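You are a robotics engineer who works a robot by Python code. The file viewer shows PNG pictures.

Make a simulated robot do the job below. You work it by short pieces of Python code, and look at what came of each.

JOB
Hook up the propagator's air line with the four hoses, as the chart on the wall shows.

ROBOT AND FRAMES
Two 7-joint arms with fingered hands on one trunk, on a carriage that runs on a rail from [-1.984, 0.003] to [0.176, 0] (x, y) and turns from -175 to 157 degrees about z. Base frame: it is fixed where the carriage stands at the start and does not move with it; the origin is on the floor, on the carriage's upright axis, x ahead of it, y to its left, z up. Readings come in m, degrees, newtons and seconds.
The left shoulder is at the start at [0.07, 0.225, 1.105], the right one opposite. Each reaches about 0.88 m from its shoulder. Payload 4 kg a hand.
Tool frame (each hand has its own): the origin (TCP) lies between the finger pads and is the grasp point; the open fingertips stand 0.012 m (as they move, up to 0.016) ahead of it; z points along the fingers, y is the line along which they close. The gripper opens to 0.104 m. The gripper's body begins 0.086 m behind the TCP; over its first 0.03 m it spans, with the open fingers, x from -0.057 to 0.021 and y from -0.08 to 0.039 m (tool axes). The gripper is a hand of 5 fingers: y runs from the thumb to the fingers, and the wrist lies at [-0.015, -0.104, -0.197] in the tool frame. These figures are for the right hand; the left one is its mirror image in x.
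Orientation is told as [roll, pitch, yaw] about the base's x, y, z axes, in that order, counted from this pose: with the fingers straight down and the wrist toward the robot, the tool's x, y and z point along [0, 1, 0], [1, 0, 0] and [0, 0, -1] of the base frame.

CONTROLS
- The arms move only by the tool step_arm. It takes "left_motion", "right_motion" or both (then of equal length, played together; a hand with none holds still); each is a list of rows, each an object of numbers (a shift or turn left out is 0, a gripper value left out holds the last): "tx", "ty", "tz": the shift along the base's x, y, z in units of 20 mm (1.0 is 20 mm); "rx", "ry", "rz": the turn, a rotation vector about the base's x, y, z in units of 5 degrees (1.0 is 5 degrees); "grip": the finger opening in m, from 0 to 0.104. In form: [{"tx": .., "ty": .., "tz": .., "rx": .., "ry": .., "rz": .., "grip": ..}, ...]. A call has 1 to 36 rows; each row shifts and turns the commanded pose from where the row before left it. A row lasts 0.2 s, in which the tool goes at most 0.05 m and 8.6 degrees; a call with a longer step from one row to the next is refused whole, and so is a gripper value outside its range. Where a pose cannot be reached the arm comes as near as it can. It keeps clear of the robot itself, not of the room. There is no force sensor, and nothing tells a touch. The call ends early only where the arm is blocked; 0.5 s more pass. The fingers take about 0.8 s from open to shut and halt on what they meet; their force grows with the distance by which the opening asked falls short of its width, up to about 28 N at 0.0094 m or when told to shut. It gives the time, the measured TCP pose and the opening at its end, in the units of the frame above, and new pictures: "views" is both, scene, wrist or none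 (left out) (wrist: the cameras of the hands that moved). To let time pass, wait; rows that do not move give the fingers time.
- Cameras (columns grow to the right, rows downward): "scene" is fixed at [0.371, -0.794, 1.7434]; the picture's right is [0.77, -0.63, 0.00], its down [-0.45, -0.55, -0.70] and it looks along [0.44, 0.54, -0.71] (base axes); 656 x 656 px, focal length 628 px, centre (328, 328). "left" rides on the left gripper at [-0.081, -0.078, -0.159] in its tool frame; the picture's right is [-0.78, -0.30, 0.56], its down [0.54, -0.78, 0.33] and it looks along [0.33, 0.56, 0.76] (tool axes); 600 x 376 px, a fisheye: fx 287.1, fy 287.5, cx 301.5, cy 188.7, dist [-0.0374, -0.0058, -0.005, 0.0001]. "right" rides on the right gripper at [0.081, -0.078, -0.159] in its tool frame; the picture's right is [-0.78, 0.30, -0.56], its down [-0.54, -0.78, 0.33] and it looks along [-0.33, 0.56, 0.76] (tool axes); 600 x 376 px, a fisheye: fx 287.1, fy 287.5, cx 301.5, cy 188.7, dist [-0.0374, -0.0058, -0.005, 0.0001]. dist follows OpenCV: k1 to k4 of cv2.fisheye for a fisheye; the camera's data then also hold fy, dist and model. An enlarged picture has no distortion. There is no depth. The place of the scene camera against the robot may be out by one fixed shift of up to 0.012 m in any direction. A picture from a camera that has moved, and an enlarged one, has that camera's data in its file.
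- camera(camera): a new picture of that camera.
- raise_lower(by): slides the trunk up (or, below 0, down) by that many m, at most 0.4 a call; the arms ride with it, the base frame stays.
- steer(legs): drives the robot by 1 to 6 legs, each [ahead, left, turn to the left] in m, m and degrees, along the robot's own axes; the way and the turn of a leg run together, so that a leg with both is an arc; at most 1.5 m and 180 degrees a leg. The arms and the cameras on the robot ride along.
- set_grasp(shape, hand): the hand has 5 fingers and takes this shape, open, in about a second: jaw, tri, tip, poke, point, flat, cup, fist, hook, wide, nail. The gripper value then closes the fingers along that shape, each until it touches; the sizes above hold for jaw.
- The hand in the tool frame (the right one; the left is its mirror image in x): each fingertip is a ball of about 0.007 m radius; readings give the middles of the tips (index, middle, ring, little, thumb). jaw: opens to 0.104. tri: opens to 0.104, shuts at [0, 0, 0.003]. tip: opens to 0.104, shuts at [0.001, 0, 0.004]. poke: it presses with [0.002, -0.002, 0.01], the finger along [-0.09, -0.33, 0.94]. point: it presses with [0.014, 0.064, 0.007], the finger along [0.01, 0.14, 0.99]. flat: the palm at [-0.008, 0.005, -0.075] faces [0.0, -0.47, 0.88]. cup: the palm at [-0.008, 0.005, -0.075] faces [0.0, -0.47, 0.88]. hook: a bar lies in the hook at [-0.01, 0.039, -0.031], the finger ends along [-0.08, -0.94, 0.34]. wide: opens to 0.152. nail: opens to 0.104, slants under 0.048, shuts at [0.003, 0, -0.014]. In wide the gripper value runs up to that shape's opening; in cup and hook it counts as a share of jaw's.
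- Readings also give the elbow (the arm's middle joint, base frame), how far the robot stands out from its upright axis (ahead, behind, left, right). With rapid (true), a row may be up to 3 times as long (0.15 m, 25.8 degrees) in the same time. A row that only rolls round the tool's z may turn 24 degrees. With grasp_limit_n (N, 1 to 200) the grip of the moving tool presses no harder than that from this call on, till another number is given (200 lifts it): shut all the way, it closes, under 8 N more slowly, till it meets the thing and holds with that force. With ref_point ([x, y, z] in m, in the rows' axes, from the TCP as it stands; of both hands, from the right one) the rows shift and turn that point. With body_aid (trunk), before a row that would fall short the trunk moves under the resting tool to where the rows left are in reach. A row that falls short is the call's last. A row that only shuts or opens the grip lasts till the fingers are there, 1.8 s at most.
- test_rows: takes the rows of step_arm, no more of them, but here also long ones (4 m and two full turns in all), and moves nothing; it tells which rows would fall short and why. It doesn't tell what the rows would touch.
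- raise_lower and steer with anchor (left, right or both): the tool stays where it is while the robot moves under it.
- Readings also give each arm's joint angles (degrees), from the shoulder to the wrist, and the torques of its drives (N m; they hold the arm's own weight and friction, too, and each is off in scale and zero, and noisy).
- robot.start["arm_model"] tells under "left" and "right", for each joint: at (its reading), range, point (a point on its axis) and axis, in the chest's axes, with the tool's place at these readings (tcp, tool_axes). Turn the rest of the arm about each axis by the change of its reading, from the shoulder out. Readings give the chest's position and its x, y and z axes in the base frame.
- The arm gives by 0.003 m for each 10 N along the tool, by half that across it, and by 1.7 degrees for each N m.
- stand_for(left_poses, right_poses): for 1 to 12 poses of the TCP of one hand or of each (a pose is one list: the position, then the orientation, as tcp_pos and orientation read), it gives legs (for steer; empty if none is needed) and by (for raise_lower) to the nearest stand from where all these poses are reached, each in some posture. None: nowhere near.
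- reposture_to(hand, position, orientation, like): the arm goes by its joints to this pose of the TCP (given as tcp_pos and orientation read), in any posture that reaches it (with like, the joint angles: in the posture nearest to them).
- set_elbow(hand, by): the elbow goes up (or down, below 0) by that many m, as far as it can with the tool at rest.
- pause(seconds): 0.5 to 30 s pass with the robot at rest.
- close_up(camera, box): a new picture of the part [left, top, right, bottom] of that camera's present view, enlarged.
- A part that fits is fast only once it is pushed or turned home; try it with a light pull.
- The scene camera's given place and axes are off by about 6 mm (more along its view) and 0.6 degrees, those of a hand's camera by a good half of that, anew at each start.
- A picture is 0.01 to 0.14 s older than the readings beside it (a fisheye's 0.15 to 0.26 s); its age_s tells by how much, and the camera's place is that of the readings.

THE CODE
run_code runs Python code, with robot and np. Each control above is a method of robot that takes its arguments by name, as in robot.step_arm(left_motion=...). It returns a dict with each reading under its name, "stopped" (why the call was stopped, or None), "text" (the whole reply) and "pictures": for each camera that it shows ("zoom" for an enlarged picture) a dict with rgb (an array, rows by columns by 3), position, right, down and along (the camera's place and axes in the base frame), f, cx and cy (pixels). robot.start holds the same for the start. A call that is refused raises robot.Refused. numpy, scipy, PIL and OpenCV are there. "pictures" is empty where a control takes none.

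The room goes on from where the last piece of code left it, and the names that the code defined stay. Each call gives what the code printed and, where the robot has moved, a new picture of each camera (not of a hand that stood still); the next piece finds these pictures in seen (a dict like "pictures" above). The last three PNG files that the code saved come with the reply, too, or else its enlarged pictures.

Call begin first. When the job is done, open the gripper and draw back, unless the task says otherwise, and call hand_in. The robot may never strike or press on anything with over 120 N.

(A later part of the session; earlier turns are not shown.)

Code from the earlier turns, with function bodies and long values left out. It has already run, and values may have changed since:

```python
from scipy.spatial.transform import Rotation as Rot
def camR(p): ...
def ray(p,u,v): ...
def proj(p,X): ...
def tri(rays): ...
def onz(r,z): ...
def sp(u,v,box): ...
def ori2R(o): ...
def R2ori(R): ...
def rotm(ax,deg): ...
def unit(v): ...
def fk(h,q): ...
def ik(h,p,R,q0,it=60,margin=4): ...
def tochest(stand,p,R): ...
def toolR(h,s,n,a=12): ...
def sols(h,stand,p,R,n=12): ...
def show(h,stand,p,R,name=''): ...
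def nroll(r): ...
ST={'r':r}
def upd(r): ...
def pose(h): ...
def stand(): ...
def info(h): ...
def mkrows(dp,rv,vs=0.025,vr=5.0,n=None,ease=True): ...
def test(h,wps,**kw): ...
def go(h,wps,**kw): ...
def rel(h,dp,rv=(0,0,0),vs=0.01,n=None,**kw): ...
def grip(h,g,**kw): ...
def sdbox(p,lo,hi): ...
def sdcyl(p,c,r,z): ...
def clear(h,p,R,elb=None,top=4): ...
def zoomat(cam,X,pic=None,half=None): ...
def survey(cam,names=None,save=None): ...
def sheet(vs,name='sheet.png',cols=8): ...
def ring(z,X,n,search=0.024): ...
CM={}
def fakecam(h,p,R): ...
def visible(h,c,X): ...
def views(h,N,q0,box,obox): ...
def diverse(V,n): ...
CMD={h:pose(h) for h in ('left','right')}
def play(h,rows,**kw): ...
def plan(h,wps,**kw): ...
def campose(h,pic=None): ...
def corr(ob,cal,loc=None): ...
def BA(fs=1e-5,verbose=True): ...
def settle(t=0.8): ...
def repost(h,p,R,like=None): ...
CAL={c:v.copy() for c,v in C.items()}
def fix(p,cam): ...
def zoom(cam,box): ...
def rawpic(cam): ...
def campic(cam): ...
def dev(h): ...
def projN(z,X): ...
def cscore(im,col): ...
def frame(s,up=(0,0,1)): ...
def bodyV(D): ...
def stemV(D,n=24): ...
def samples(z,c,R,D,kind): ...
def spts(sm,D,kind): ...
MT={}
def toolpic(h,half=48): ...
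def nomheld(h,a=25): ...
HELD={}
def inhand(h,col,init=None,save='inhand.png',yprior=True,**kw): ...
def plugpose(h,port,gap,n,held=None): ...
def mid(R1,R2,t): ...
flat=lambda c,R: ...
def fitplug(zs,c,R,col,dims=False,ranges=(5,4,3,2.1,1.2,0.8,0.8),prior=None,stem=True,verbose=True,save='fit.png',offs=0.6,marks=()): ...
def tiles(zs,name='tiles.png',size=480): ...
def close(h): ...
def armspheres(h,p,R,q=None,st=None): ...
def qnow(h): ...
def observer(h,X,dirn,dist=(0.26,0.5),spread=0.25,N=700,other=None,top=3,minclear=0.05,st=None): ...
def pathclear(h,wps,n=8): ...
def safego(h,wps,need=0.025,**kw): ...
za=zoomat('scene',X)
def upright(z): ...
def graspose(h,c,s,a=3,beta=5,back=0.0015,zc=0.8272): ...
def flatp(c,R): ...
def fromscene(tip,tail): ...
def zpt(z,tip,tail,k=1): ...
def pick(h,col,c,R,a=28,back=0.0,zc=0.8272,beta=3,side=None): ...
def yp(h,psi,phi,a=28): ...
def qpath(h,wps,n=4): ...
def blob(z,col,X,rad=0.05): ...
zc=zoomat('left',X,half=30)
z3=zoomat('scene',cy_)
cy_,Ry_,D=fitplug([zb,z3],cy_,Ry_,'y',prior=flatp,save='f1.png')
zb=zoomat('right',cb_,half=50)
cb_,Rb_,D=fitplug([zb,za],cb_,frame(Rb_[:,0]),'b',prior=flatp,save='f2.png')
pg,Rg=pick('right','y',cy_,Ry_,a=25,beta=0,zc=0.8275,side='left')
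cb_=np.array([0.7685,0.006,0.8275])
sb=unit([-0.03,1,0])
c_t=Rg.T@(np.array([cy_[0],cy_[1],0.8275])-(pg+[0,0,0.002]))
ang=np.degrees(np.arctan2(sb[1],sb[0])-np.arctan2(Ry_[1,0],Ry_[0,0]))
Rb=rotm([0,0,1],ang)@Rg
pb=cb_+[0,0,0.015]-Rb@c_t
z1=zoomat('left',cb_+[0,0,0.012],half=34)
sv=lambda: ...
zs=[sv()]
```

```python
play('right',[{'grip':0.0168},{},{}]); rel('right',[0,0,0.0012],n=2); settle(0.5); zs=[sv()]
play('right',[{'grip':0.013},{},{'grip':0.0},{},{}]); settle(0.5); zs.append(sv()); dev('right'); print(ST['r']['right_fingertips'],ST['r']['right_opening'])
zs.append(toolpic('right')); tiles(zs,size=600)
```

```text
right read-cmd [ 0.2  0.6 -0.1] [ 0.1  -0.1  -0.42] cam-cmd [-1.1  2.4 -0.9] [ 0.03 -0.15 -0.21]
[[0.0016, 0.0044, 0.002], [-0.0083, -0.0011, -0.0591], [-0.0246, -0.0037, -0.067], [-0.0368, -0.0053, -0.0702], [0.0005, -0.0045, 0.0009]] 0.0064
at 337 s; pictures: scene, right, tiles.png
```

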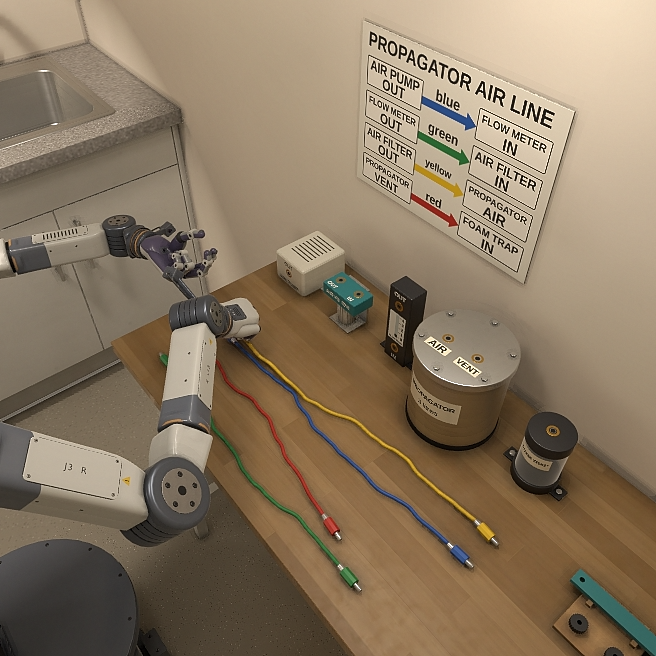

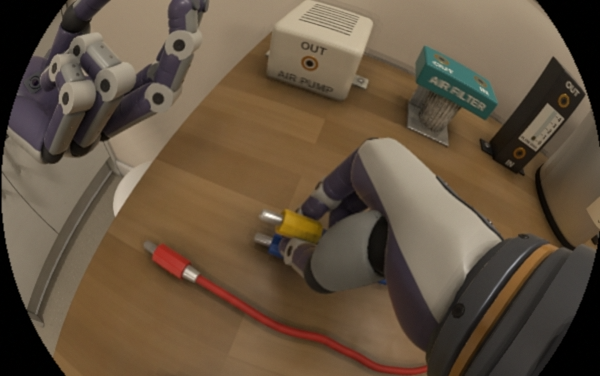

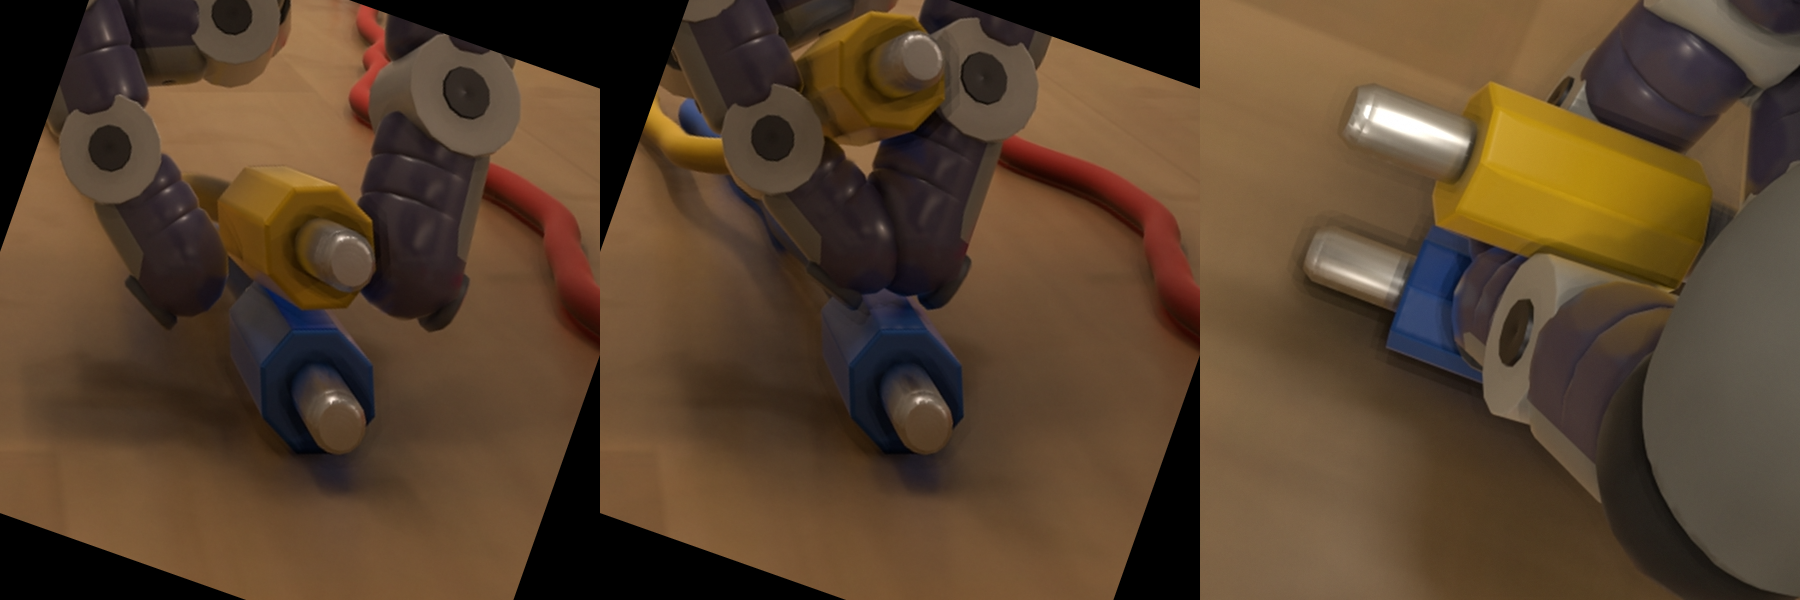

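```python
p0,R0_=CMD['right']
go('right',[(p0+[0,0,0.012],R0_),([0.835,-0.01,p0[2]+0.008],R0_),([0.835,-0.01,0.834],R0_)],vs=0.01)
play('right',[{'grip':0.004},{},{'grip':0.008},{},{'grip':0.012},{},{'grip':0.016},{},{'grip':0.022},{},{'grip':0.034},{},{}]); settle(0.6)
rel('right',[0,0,0.05],vs=0.012); grip('right',0.028); settle()
X=np.array([0.835,-0.008,0.8275]); z3=zoomat('scene',X); zb=zoomat('right',X,half=55); tiles([z3,zb])
cy_,Ry_,D=fitplug([zb,z3],X,frame([0,1,0]),'y',prior=flatp,ranges=(8,6,5,4,3,2.1,1.2,0.8,0.8))
```

```text
plug y c [ 0.8351 -0.0047  0.8272] s [0.0734 0.9973 0.0038] up [ 0.143  -0.0143  0.9896] n 170 med 0.13 off [[0.1, -0.1], [-0.2, 0.2]]
at 348 s; pictures: scene, right, tiles.png, fit.png
```

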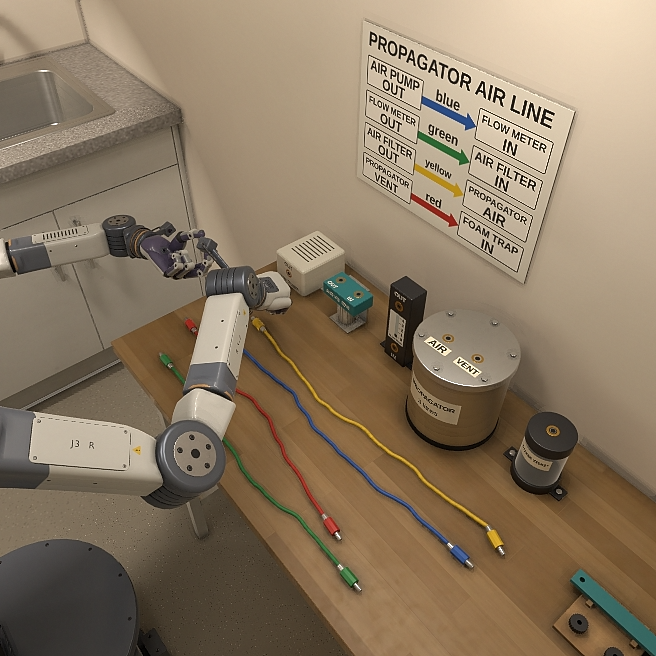

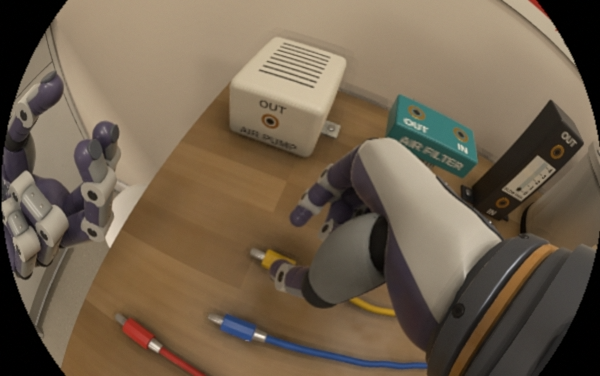

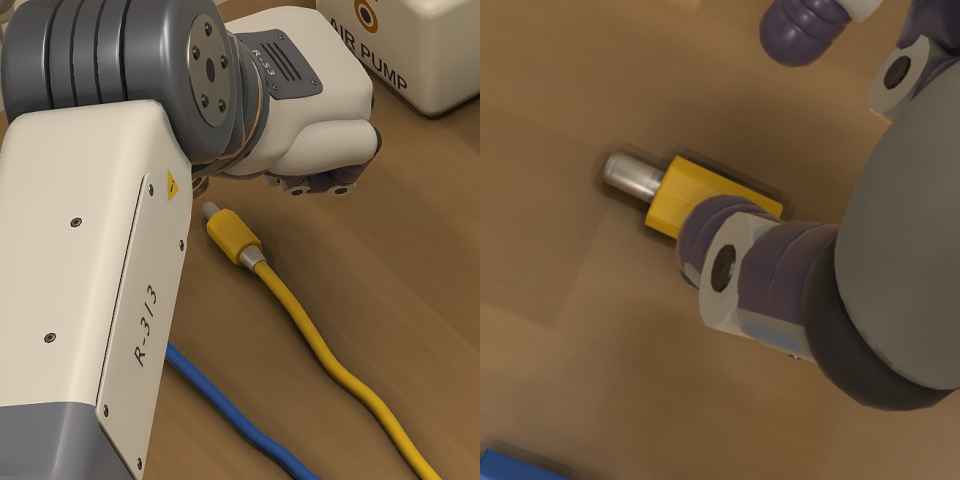

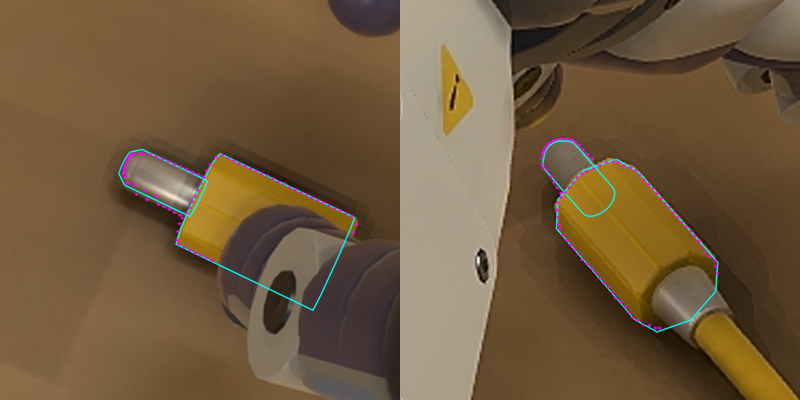

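```python
pg,Rg=pick('right','y',cy_,Ry_,a=25,beta=0,zc=0.8275)
c_t=Rg.T@(np.array([cy_[0],cy_[1],0.8275])-(pg+[0,0,0.002]))
ang=np.degrees(np.arctan2(sb[1],sb[0])-np.arctan2(Ry_[1,0],Ry_[0,0])); Rb=rotm([0,0,1],ang)@Rg
pb=cb_+[0.0012,-0.001,0.015]-Rb@c_t
go('right',[(pg+[0,0,0.022],Rg),(pb+[0,0,0.006],Rb),(pb+[0,0,0.001],Rb)],vs=0.012); settle(0.6); dev('right')
tiles([sv(),toolpic('right')],size=600)
```

```text
right read-cmd [-0.9  0.2  1.7] [ 0.1  -0.01  0.01] cam-cmd [-0.4  1.6  0.9] [ 0.06 -0.12 -0.  ]
right read-cmd [0.1 0.7 1.1] [ 0.18 -0.21  0.11] cam-cmd [-1.1  2.9  2.2] [ 0.1  -0.24  0.09]
[[0.0013, 0.0118, 0.0027], [-0.0077, -0.0019, -0.0586], [-0.025, -0.0046, -0.0647], [-0.0373, -0.0047, -0.0697], [0.001, -0.0113, 0.0029]] 0.0139
right read-cmd [-0.5  0.1 -0.8] [0.1  0.1  0.18] cam-cmd [-1.5  1.6 -1. ] [0.07 0.23 0.2 ]
at 359 s; pictures: scene, right, tiles.png
```

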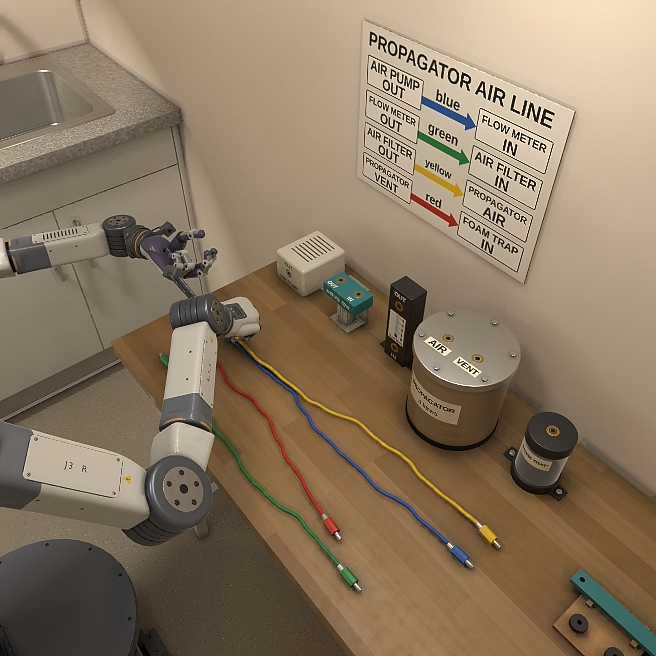

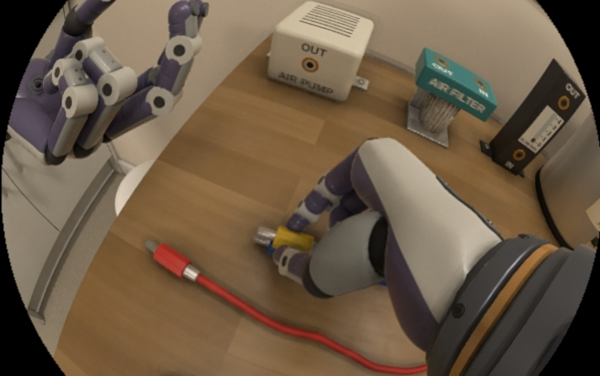

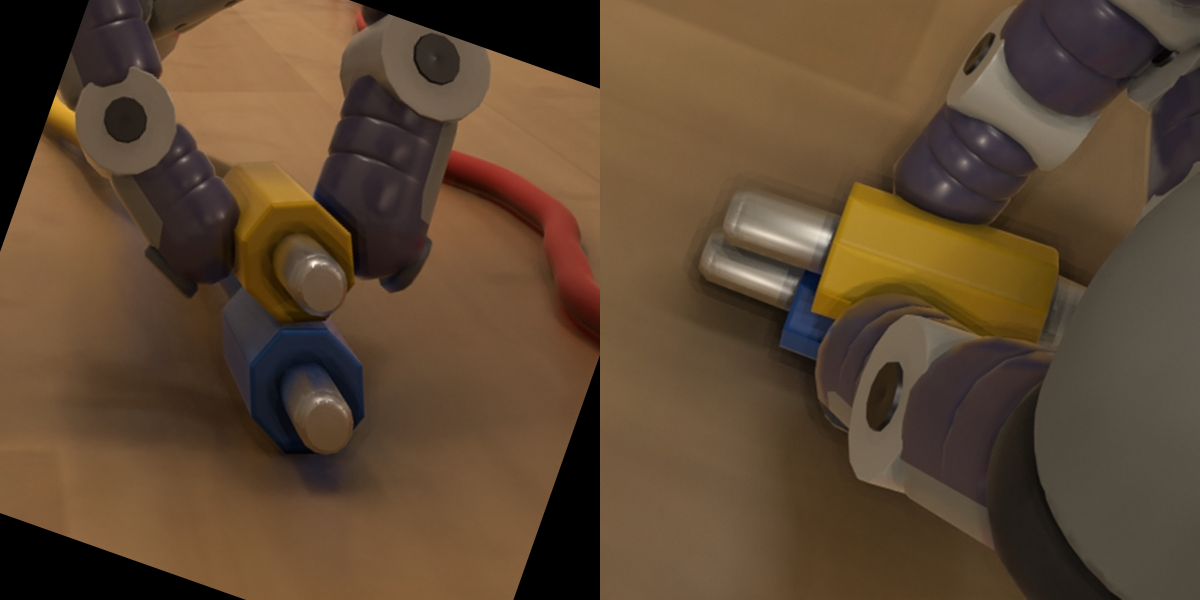

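```python
rel('right',[-0.0013,0,0],n=2); rel('right',[0,0,-0.0009],n=2); settle(0.5); zs=[sv()]
play('right',[{'grip':0.0125},{},{}]); rel('right',[0,0,-0.0014],n=3); settle(0.8); zs.append(sv())
play('right',[{'grip':0.009},{},{'grip':0.0},{},{}]); settle(0.5); zs.append(sv()); print(ST['r']['right_fingertips'],ST['r']['right_opening'])
tiles(zs,size=600)
```

```text
[[0.0011, 0.0123, 0.0048], [-0.0101, -0.0016, -0.059], [-0.0258, -0.0037, -0.0657], [-0.0367, -0.0048, -0.0696], [0.0112, -0.0081, 0.0025]] 0.0097
at 366 s; pictures: scene, right, tiles.png
```

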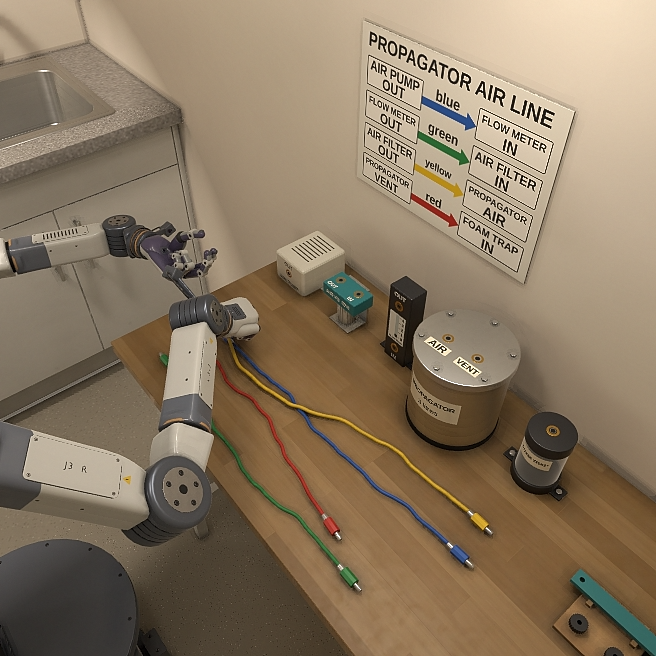

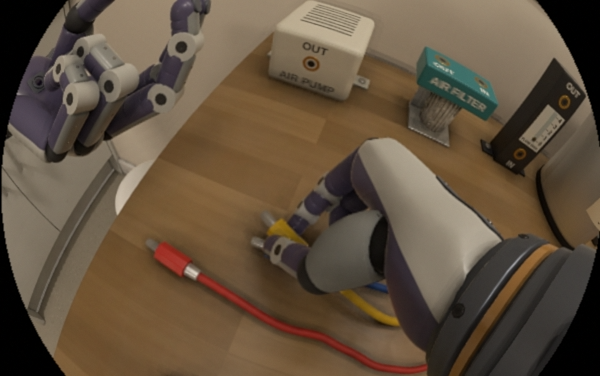

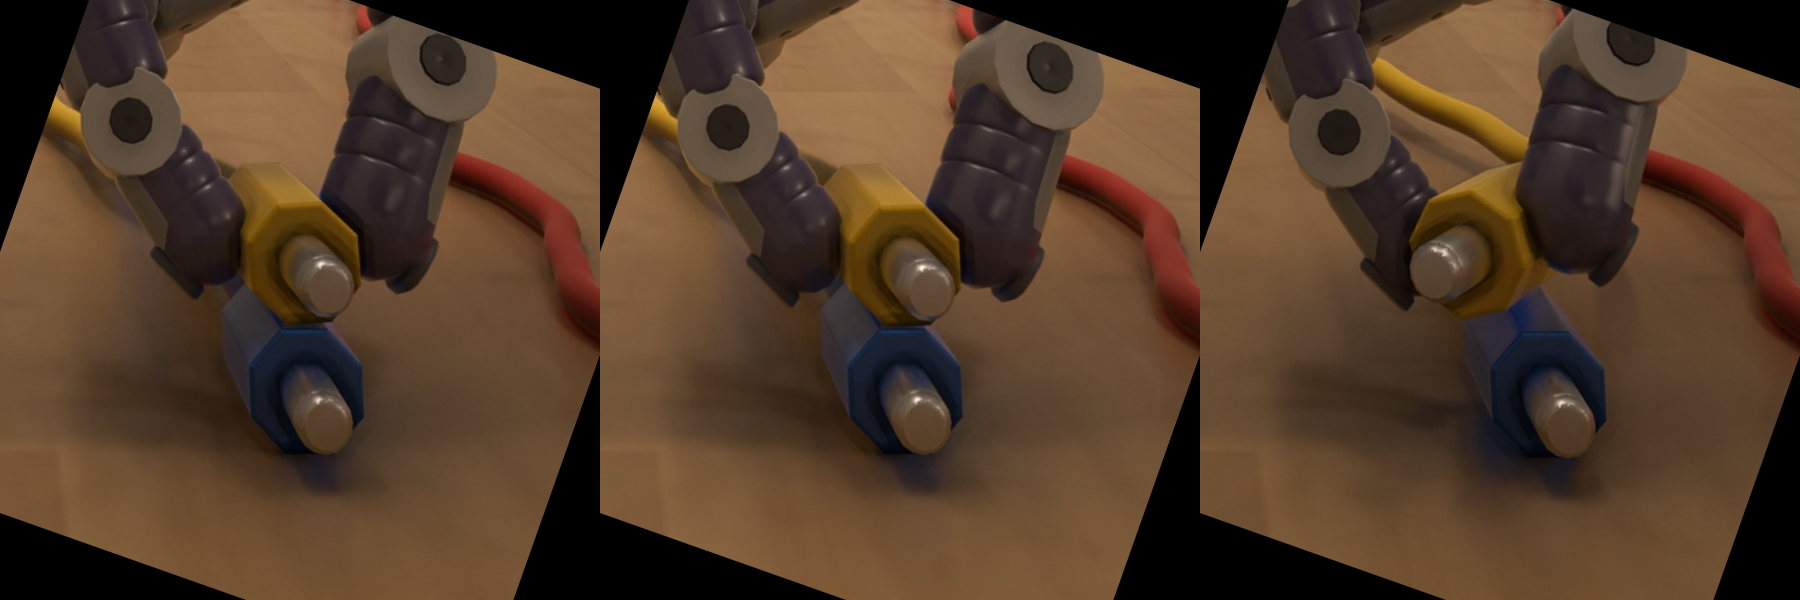

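```python
zs=[]
for g in (0.008,0.011):
    play('right',[{'grip':g},{},{}]); settle(0.6); zs.append(sv()); print(g,ST['r']['right_fingertips'],ST['r']['right_opening'])
zs.append(toolpic('right')); tiles(zs,size=600)
```

```text
0.008 [[0.0015, 0.013, 0.0028], [-0.0101, -0.0016, -0.059], [-0.0258, -0.0037, -0.0657], [-0.0367, -0.0048, -0.0696], [-0.0011, -0.0125, 0.0027]] 0.0118
0.011 [[0.0006, 0.0146, 0.0031], [-0.008, -0.0014, -0.0584], [-0.0249, -0.0038, -0.0651], [-0.0364, -0.0056, -0.0702], [0.0009, -0.011, 0.0031]] 0.0122
at 371 s; pictures: scene, tiles.png
```

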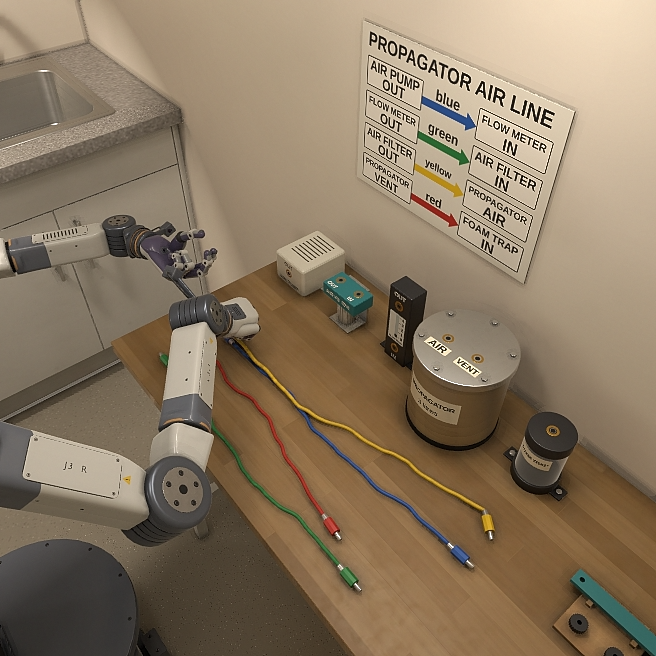

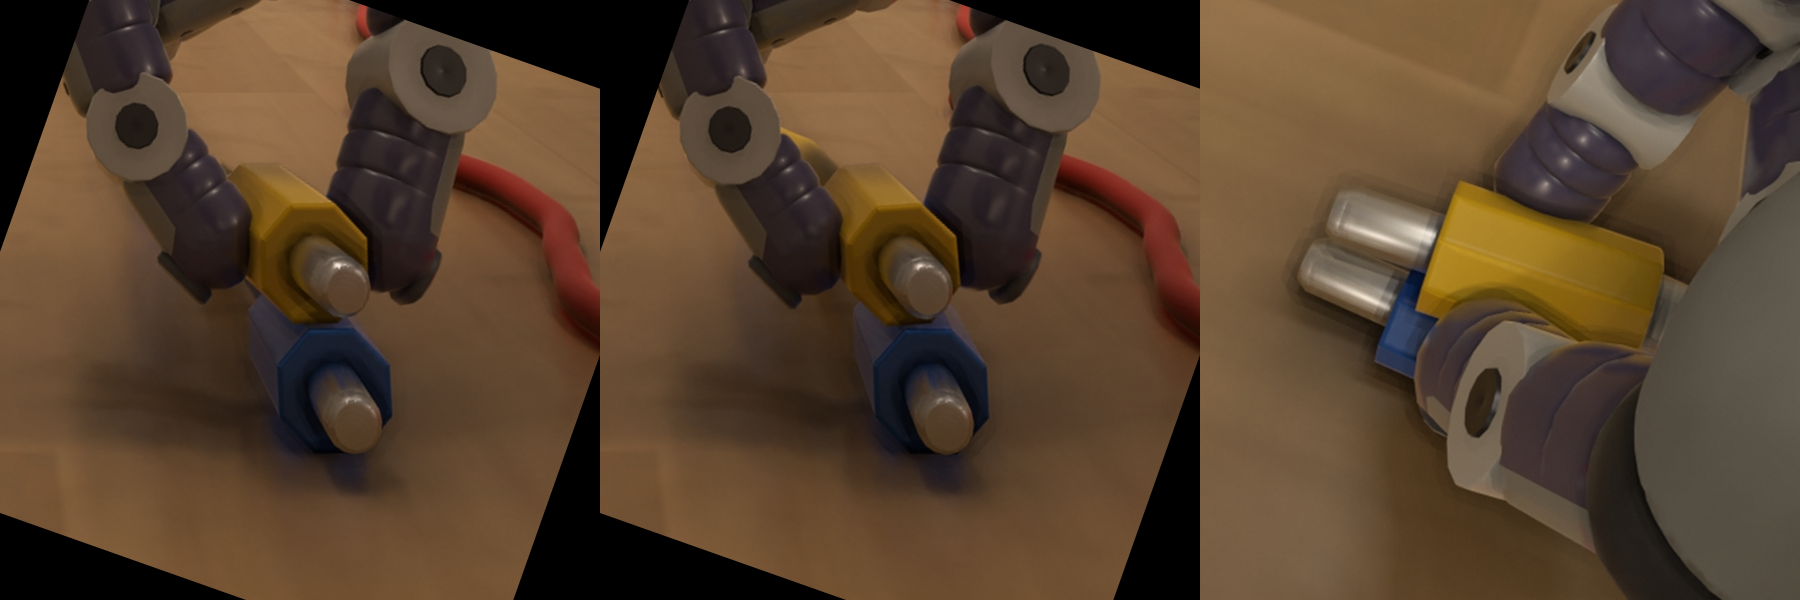

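```python
grip('right',0.010)
p0,R0_=CMD['right']; Rend=yp('right',104,120,25)
zs=[toolpic('right')]; sc=[]
stages=[[(p0+[0,0,0.02],R0_),([0.81,-0.06,0.97],yp('right',5,-25,25))]]
for w in stages:
    go('right',w,vs=0.025,vr=5.5); settle(0.5); zs.append(toolpic('right')); print(ST['r']['clock'],ST['r']['right_fingertips'][0],ST['r']['right_fingertips'][4])
settle(2); zs.append(toolpic('right')); print(ST['r']['clock'])
tiles(zs)
```

```text
374.6 [-0.0005, 0.0126, 0.0037] [0.0013, -0.0123, 0.003]
376.9
at 377 s; pictures: scene, right, tiles.png
```

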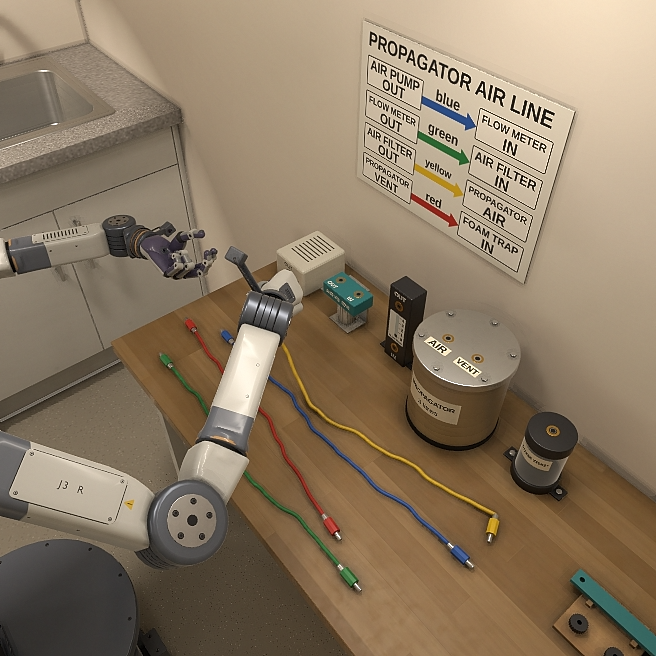

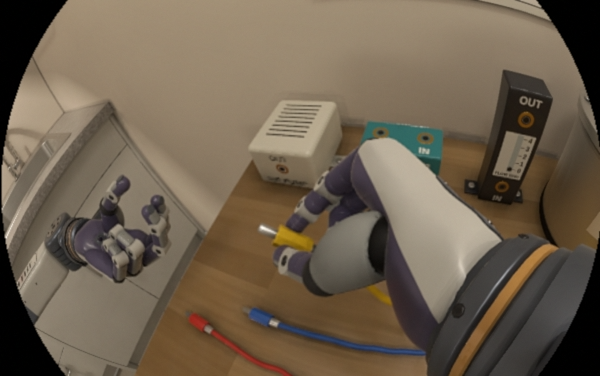

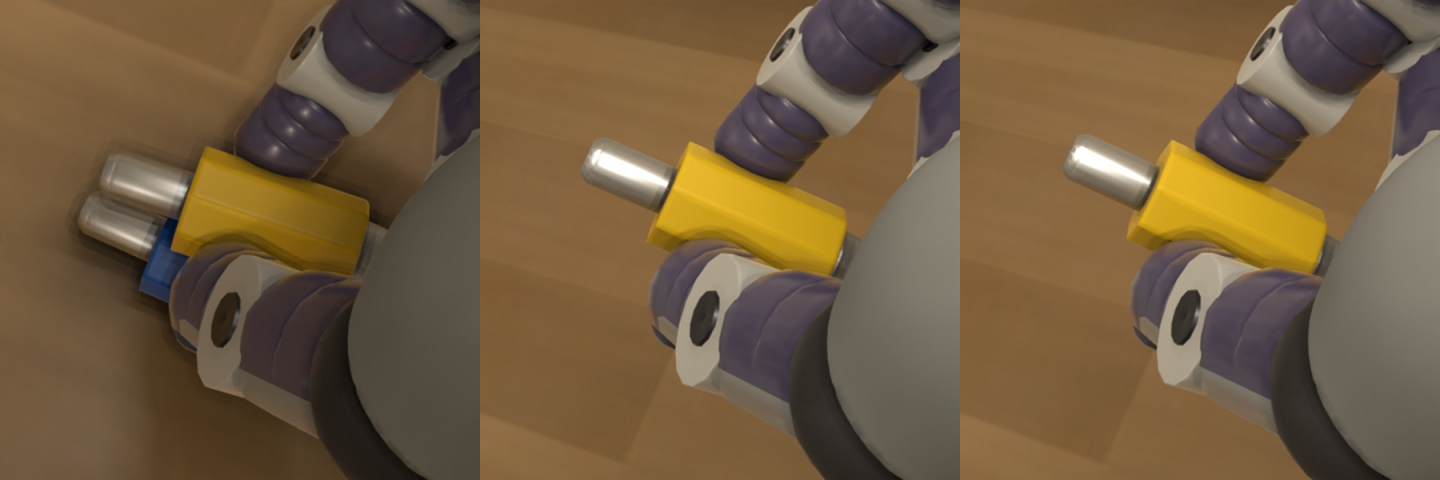

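```python
R1=CMD['right'][1]; Rend=yp('right',104,120,25)
wps=[([0.82,-0.16,1.05],mid(R1,Rend,0.33)),([0.83,-0.27,1.09],mid(R1,Rend,0.66)),([0.85,-0.36,1.11],Rend)]
qpath('right',wps); t=test('right',wps); print(t['text'].split('\n')[0],pathclear('right',wps))
zs=[]; sc=[]
if 'every row is in reach' in t:
  for w in wps:
    go('right',[w],vs=0.03,vr=7); settle(0.5); zs.append(toolpic('right')); sc.append(zoom('scene',[270,230,620,580])); print(ST['r']['clock'],ST['r']['right_fingertips'][0],ST['r']['right_fingertips'][4],ST['r']['right_joint angles'])
  tiles(zs+sc)
```

```text
q [ 50.  52. -48. 103.  64. -34.  12.] e 0.0000
  q [ 38.  63. -37. 102. 110. -18. -81.] e 0.0000
  q [  29.   32.   13.   79.  107.  -70. -157.] e 0.0001
every row is in reach ((0.103, 'tcp', 'prop'), 0.131, 0.0001)
382.9 [0.0007, 0.0132, 0.0042] [0.0006, -0.0099, 0.0024] [50.0, 51.1, -47.6, 102.6, 64.2, -34.5, 12.1]
386.2 [0.0005, 0.012, 0.0041] [-0.0004, -0.0125, 0.0027] [40.1, 63.5, -39.3, 101.5, 110.8, -16.9, -81.3]
389.0 [0.0005, 0.012, 0.0041] [-0.0004, -0.0125, 0.0027] [28.1, 45.8, -4.2, 79.2, 127.2, -56.4, -164.6]
at 389 s; pictures: scene, right, tiles.png
```

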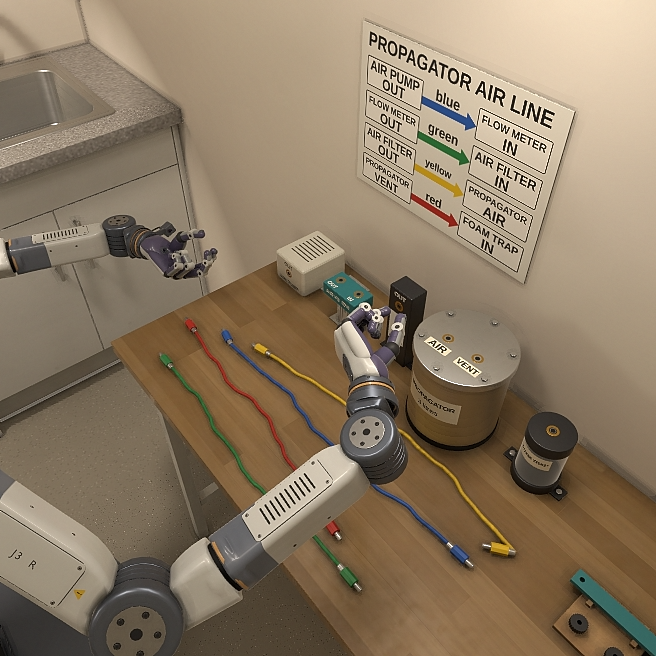

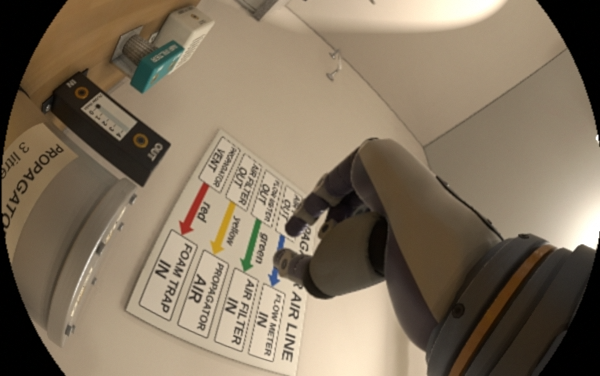

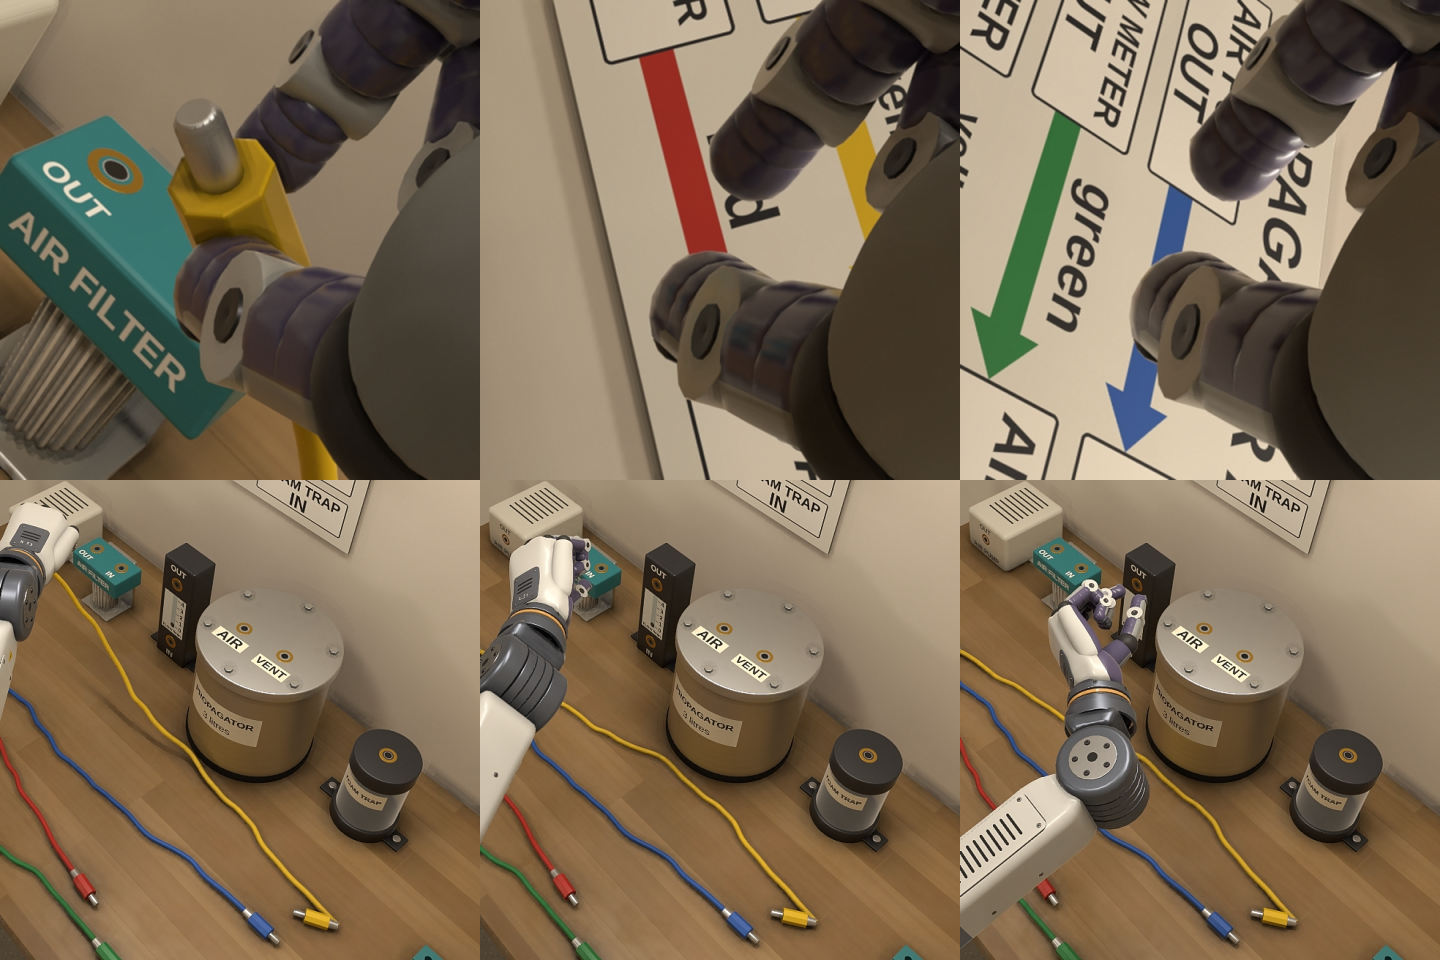

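```python
dev('right')
safego('right',[([0.80,-0.33,1.10],yp('right',90,70)),([0.76,-0.33,1.06],yp('right',50,20)),([0.72,-0.36,1.0],yp('right',10,0,20))],vs=0.03,vr=7)
upd(robot.set_grasp(shape='tri',hand='right')); grip('right',0.05); settle(); info('right')
z3=zoomat('scene',[0.80,-0.06,0.83])
cy_,Ry_=blob(z3,'y',[0.80,-0.06]); cy_,Ry_,D=fitplug([z3],cy_,Ry_,'y',prior=flatp)
PIN=np.array([0,0.0,0.003])
pg,Rg=graspose('left',cy_,-Ry_[:,0],a=22,beta=0,back=0,zc=0.8275); print(pg,R2ori(Rg))
safego('left',[([0.76,0.12,1.02],mid(CMD['left'][1],Rg,0.5)),(pg+[0,0.03,0.12],Rg)],vs=0.03,vr=7)
upd(robot.set_grasp(shape='tip',hand='left')); grip('left',0.024); settle(); info('left'); dev('left')
zc=zoomat('left',cy_,half=45)
cy_,Ry_,D=fitplug([zc,z3],cy_,Ry_,'y',prior=flatp)
```

```text
right read-cmd [-1.1  1.7  0.2] [-0.1  -0.02 -0.1 ] cam-cmd [-0.4  3.1  0.1] [-0.09  0.01 -0.11]
path ((0.106, 'tcp', 'prop'), 0.32, 0.0002) reach
right [0.7188, -0.3601, 0.9984] [20.2, 0.0, 10.1] open 0.0495 q [45.6, 75.8, -45.3, 100.2, 92.4, -53.1, 13.1] elb [0.324, -0.5506, 1.1672] chest [0.1751, 0.0001, 1.2251] 0.3
Traceback (most recent call last):
  File "code54", line 5, in <module>
    cy_,Ry_=blob(z3,'y',[0.80,-0.06]); cy_,Ry_,D=fitplug([z3],cy_,Ry_,'y',prior=flatp)
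            ~~~~^^^^^^^^^^^^^^^^^^^^^
  File "code41", line 9, in blob
    k=1+stt[1:,4].argmax(); pts=np.stack([A[lab==k],B[lab==k]],-1); c=pts.mean(0)
        ~~~~~~~~~~~~~~~~^^
ValueError: attempt to get argmax of an empty sequence
at 399 s; pictures: scene, right, 733_zoom.png
```

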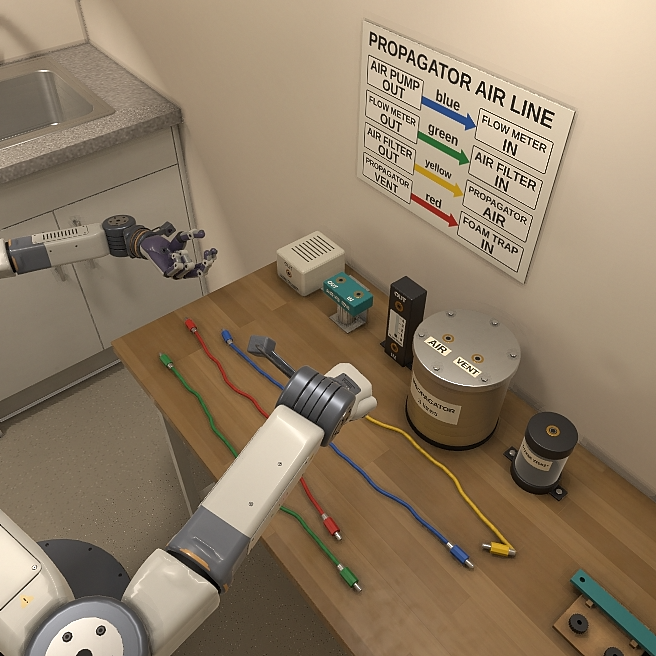

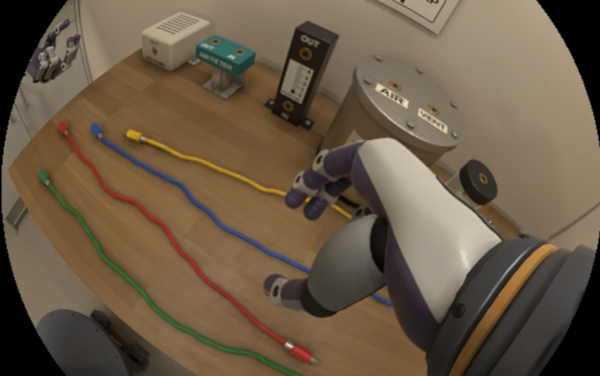

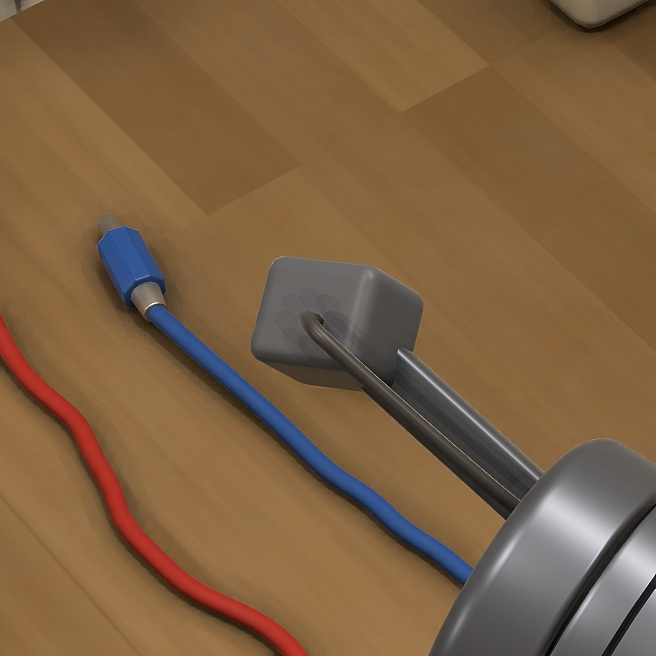

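```python
z3=zoomat('right',[0.80,-0.06,0.83],half=35)
cy_,Ry_=blob(z3,'y',[0.80,-0.06]); cy_,Ry_,D=fitplug([z3],cy_,Ry_,'y',prior=flatp)
PIN=np.array([0,0.0,0.003])
pg,Rg=graspose('left',cy_,-Ry_[:,0],a=22,beta=0,back=0,zc=0.8275); print(pg,R2ori(Rg))
safego('left',[([0.76,0.12,1.02],mid(CMD['left'][1],Rg,0.5)),(pg+[0,0.0,0.1],Rg)],vs=0.03,vr=7)
upd(robot.set_grasp(shape='tip',hand='left')); grip('left',0.024); settle(); info('left'); dev('left')
zc=zoomat('left',cy_,half=45)
cy_,Ry_,D=fitplug([zc,z3],cy_,Ry_,'y',prior=flatp)
```

```text
plug y c [ 0.7983 -0.0655  0.8277] s [-0.2299  0.9732  0.0093] up [-0.0365 -0.0182  0.9992] n 105 med 0.12 off [[0.0, -0.1]] 
[ 0.798  -0.0644  0.8303] [-22.       0.      13.2927]
path ((0.082, 'kn1', 'table'), 0.212, 0.0001) reach
left [0.7994, -0.0667, 0.9347] [-22.3, 0.2, 13.2] open 0.0213 q [66.3, 14.3, -77.9, 87.9, 30.7, -71.9, 95.4] elb [0.5504, 0.2892, 1.0945] chest [0.1745, 0.0002, 1.2257] 0.3
left read-cmd [ 1.4 -2.3  4.4] [-0.34  0.13 -0.09] cam-cmd [ 0.6 -2.   4.6] [-0.36  0.16  0.01]
plug y c [ 0.7985 -0.0666  0.8281] s [-0.2426  0.9699  0.0194] up [-0.1201 -0.0498  0.9915] n 169 med 0.10 off [[0.7, -0.6], [-0.8, -0.1]]
at 408 s; pictures: scene, left, fit.png
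```

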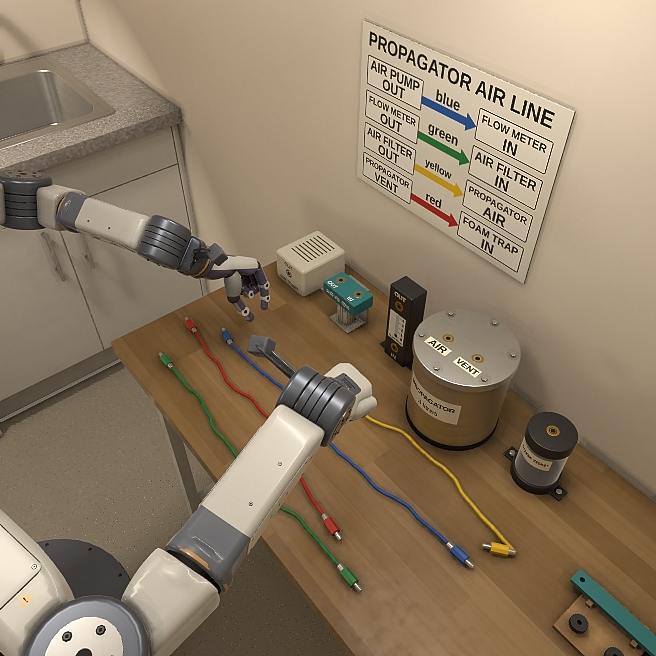

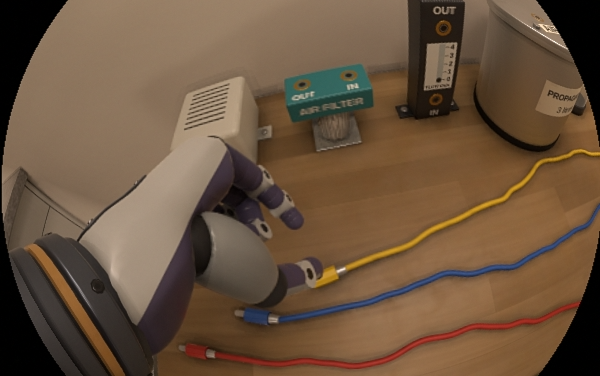

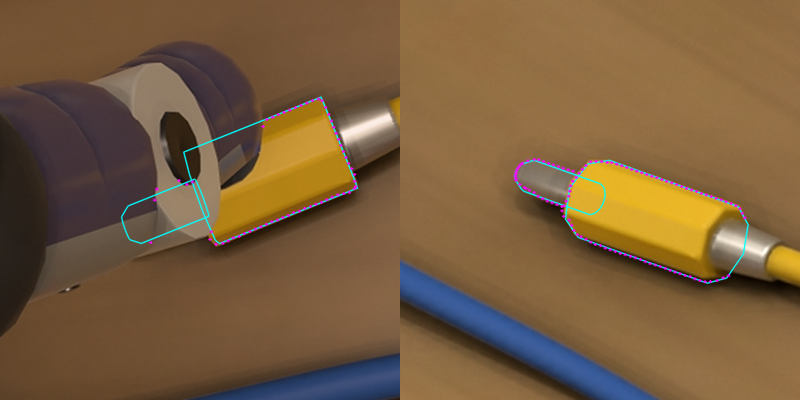

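```python
MS={'left':[np.array([-0.0818,-0.0793,-0.1578])]*5,'right':[np.array([0.0822,-0.0787,-0.159])]*8}
def measured(h):
    pic=rawpic(h); p1,R1=pose(h); R2=camR(pic)@CM[h][1].T; R=mid(R1,R2,0.5)
    MS[h].append(R.T@(pic['position']-p1)); tn=np.mean(MS[h],0)
    MT[h]=(tn+CM[h][1]@CAL[h][:3],MT[h][1])
    return (p1+pic['position']-R@tn)/2,R
def dev(h):
    p,R=CMD[h]; p1,R1=measured(h); print(h,'dev',np.round((p1-p)*1000,1),np.round(np.degrees(Rot.from_matrix(R1@R.T).as_rotvec()),2)); return p1-p
def sync(h,w=0.65):
    p,R=CMD[h]; p1,R1=measured(h); print(h,'sync',np.round((p1-p)*1000,1),np.round(np.degrees(Rot.from_matrix(R1@R.T).as_rotvec()),2)); CMD[h]=(p+(p1-p)*w,mid(R,R1,w))
def pick(h,c,s,a=25,back=0.0,zc=0.8282,beta=0,side=None,g=0.010):
    pg,Rg=graspose(h,c,s,a=a,beta=beta,back=back,zc=zc)
    go(h,[(pg+[0,0,0.03],Rg)],vs=0.015,vr=4); go(h,[(pg+[0,0,0.012],Rg)],vs=0.01); settle(0.5); sync(h)
    go(h,[(pg+[0,0,0.0007],Rg)],vs=0.003); settle(0.5); dev(h); z1=toolpic(h)
    play(h,[{'grip':0.019},{},{}]); rel(h,[0,0,-0.0007]); play(h,[{'grip':0.0135},{},{'grip':g},{},{}]); settle(0.5); d=dev(h)
    ft=ST['r'][h+'_fingertips']; print(ft[0],ft[1],ft[4],ST['r'][h+'_opening']); z2=toolpic(h)
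    s=unit([s[0],s[1],0]); HELD[h]=(Rg.T@(np.array([c[0],c[1],0.8275])-(pg+[0,0,0.001])),Rg.T@frame(s))
    tiles([z1,z2]+([upright(zoomat(side,c,half=30))] if side else []))
    return pg,Rg
def holding(h,col):
    z=toolpic(h); f=float((cscore(z['rgb'],col)[150:450,150:450]>0).mean()); return f>0.06,z
sync('left',0.8)
pg,Rg=pick('left',cy_,-Ry_[:,0],a=22)
```

```text
left sync [ 1.5 -1.6  4.9] [-0.35  0.14 -0.04]
left sync [ 0.4  0.3 -0.3] [ 0.01 -0.26  0.16]
left dev [ 1.3 -0.6  1.3] [-0.09 -0.14  0.12]
left dev [ 1.  -0.3  2. ] [ 0.02 -0.25  0.11]
[-0.0022, 0.0118, 0.0034] [0.0076, -0.0023, -0.0586] [-0.0006, -0.0132, 0.0022] 0.0144
at 417 s; pictures: scene, left, tiles.png
```

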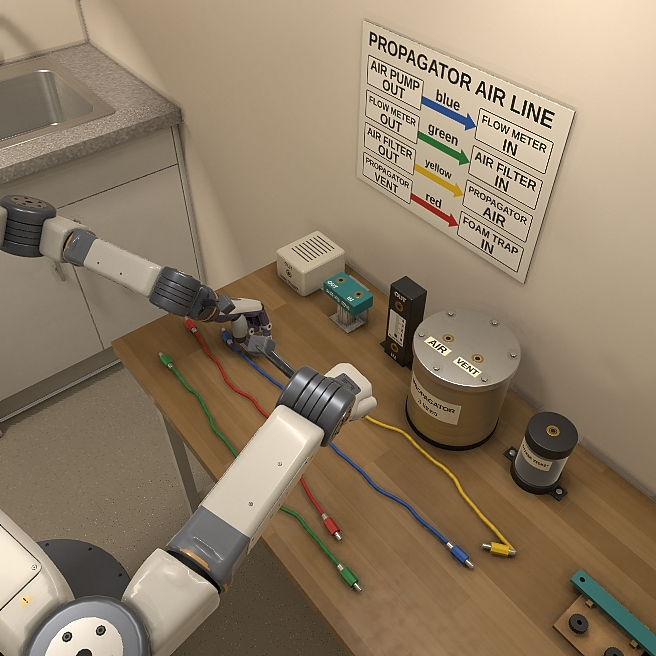

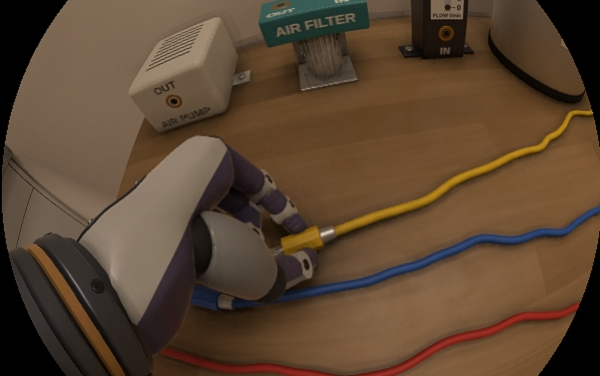

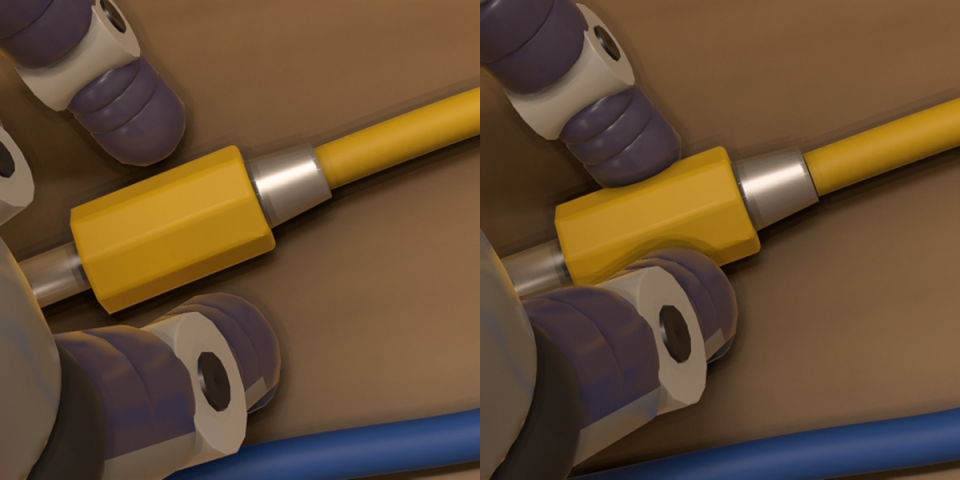

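```python
ax=Rg[:,1]
wps=[(pg+[0,0,0.025],rotm(ax,6)@Rg),([0.80,-0.05,0.95],rotm(ax,38)@Rg),([0.80,-0.01,1.07],rotm(ax,58)@Rg)]
qpath('left',wps); print(test('left',wps)['text'].split('\n')[0],pathclear('left',wps))
go('left',wps[:2],vs=0.02,vr=5); settle(0.5); ok,z1=holding('left','y'); z2=zoom('scene',[170,220,560,610]); tiles([z1,z2],size=600); print(ok)
```

```text
q [ 58.   9. -77.  79.  22. -72.  91.] e 0.0000
  q [ 78.  -5. -86.  64.  38. -97.  75.] e 0.0000
  q [  98.  -11. -102.   56.   59. -106.   62.] e 0.0001
every row is in reach ((-0.001, 'tcp', 'table'), 0.126, 0.0001)
True
at 420 s; pictures: scene, left, tiles.png
```

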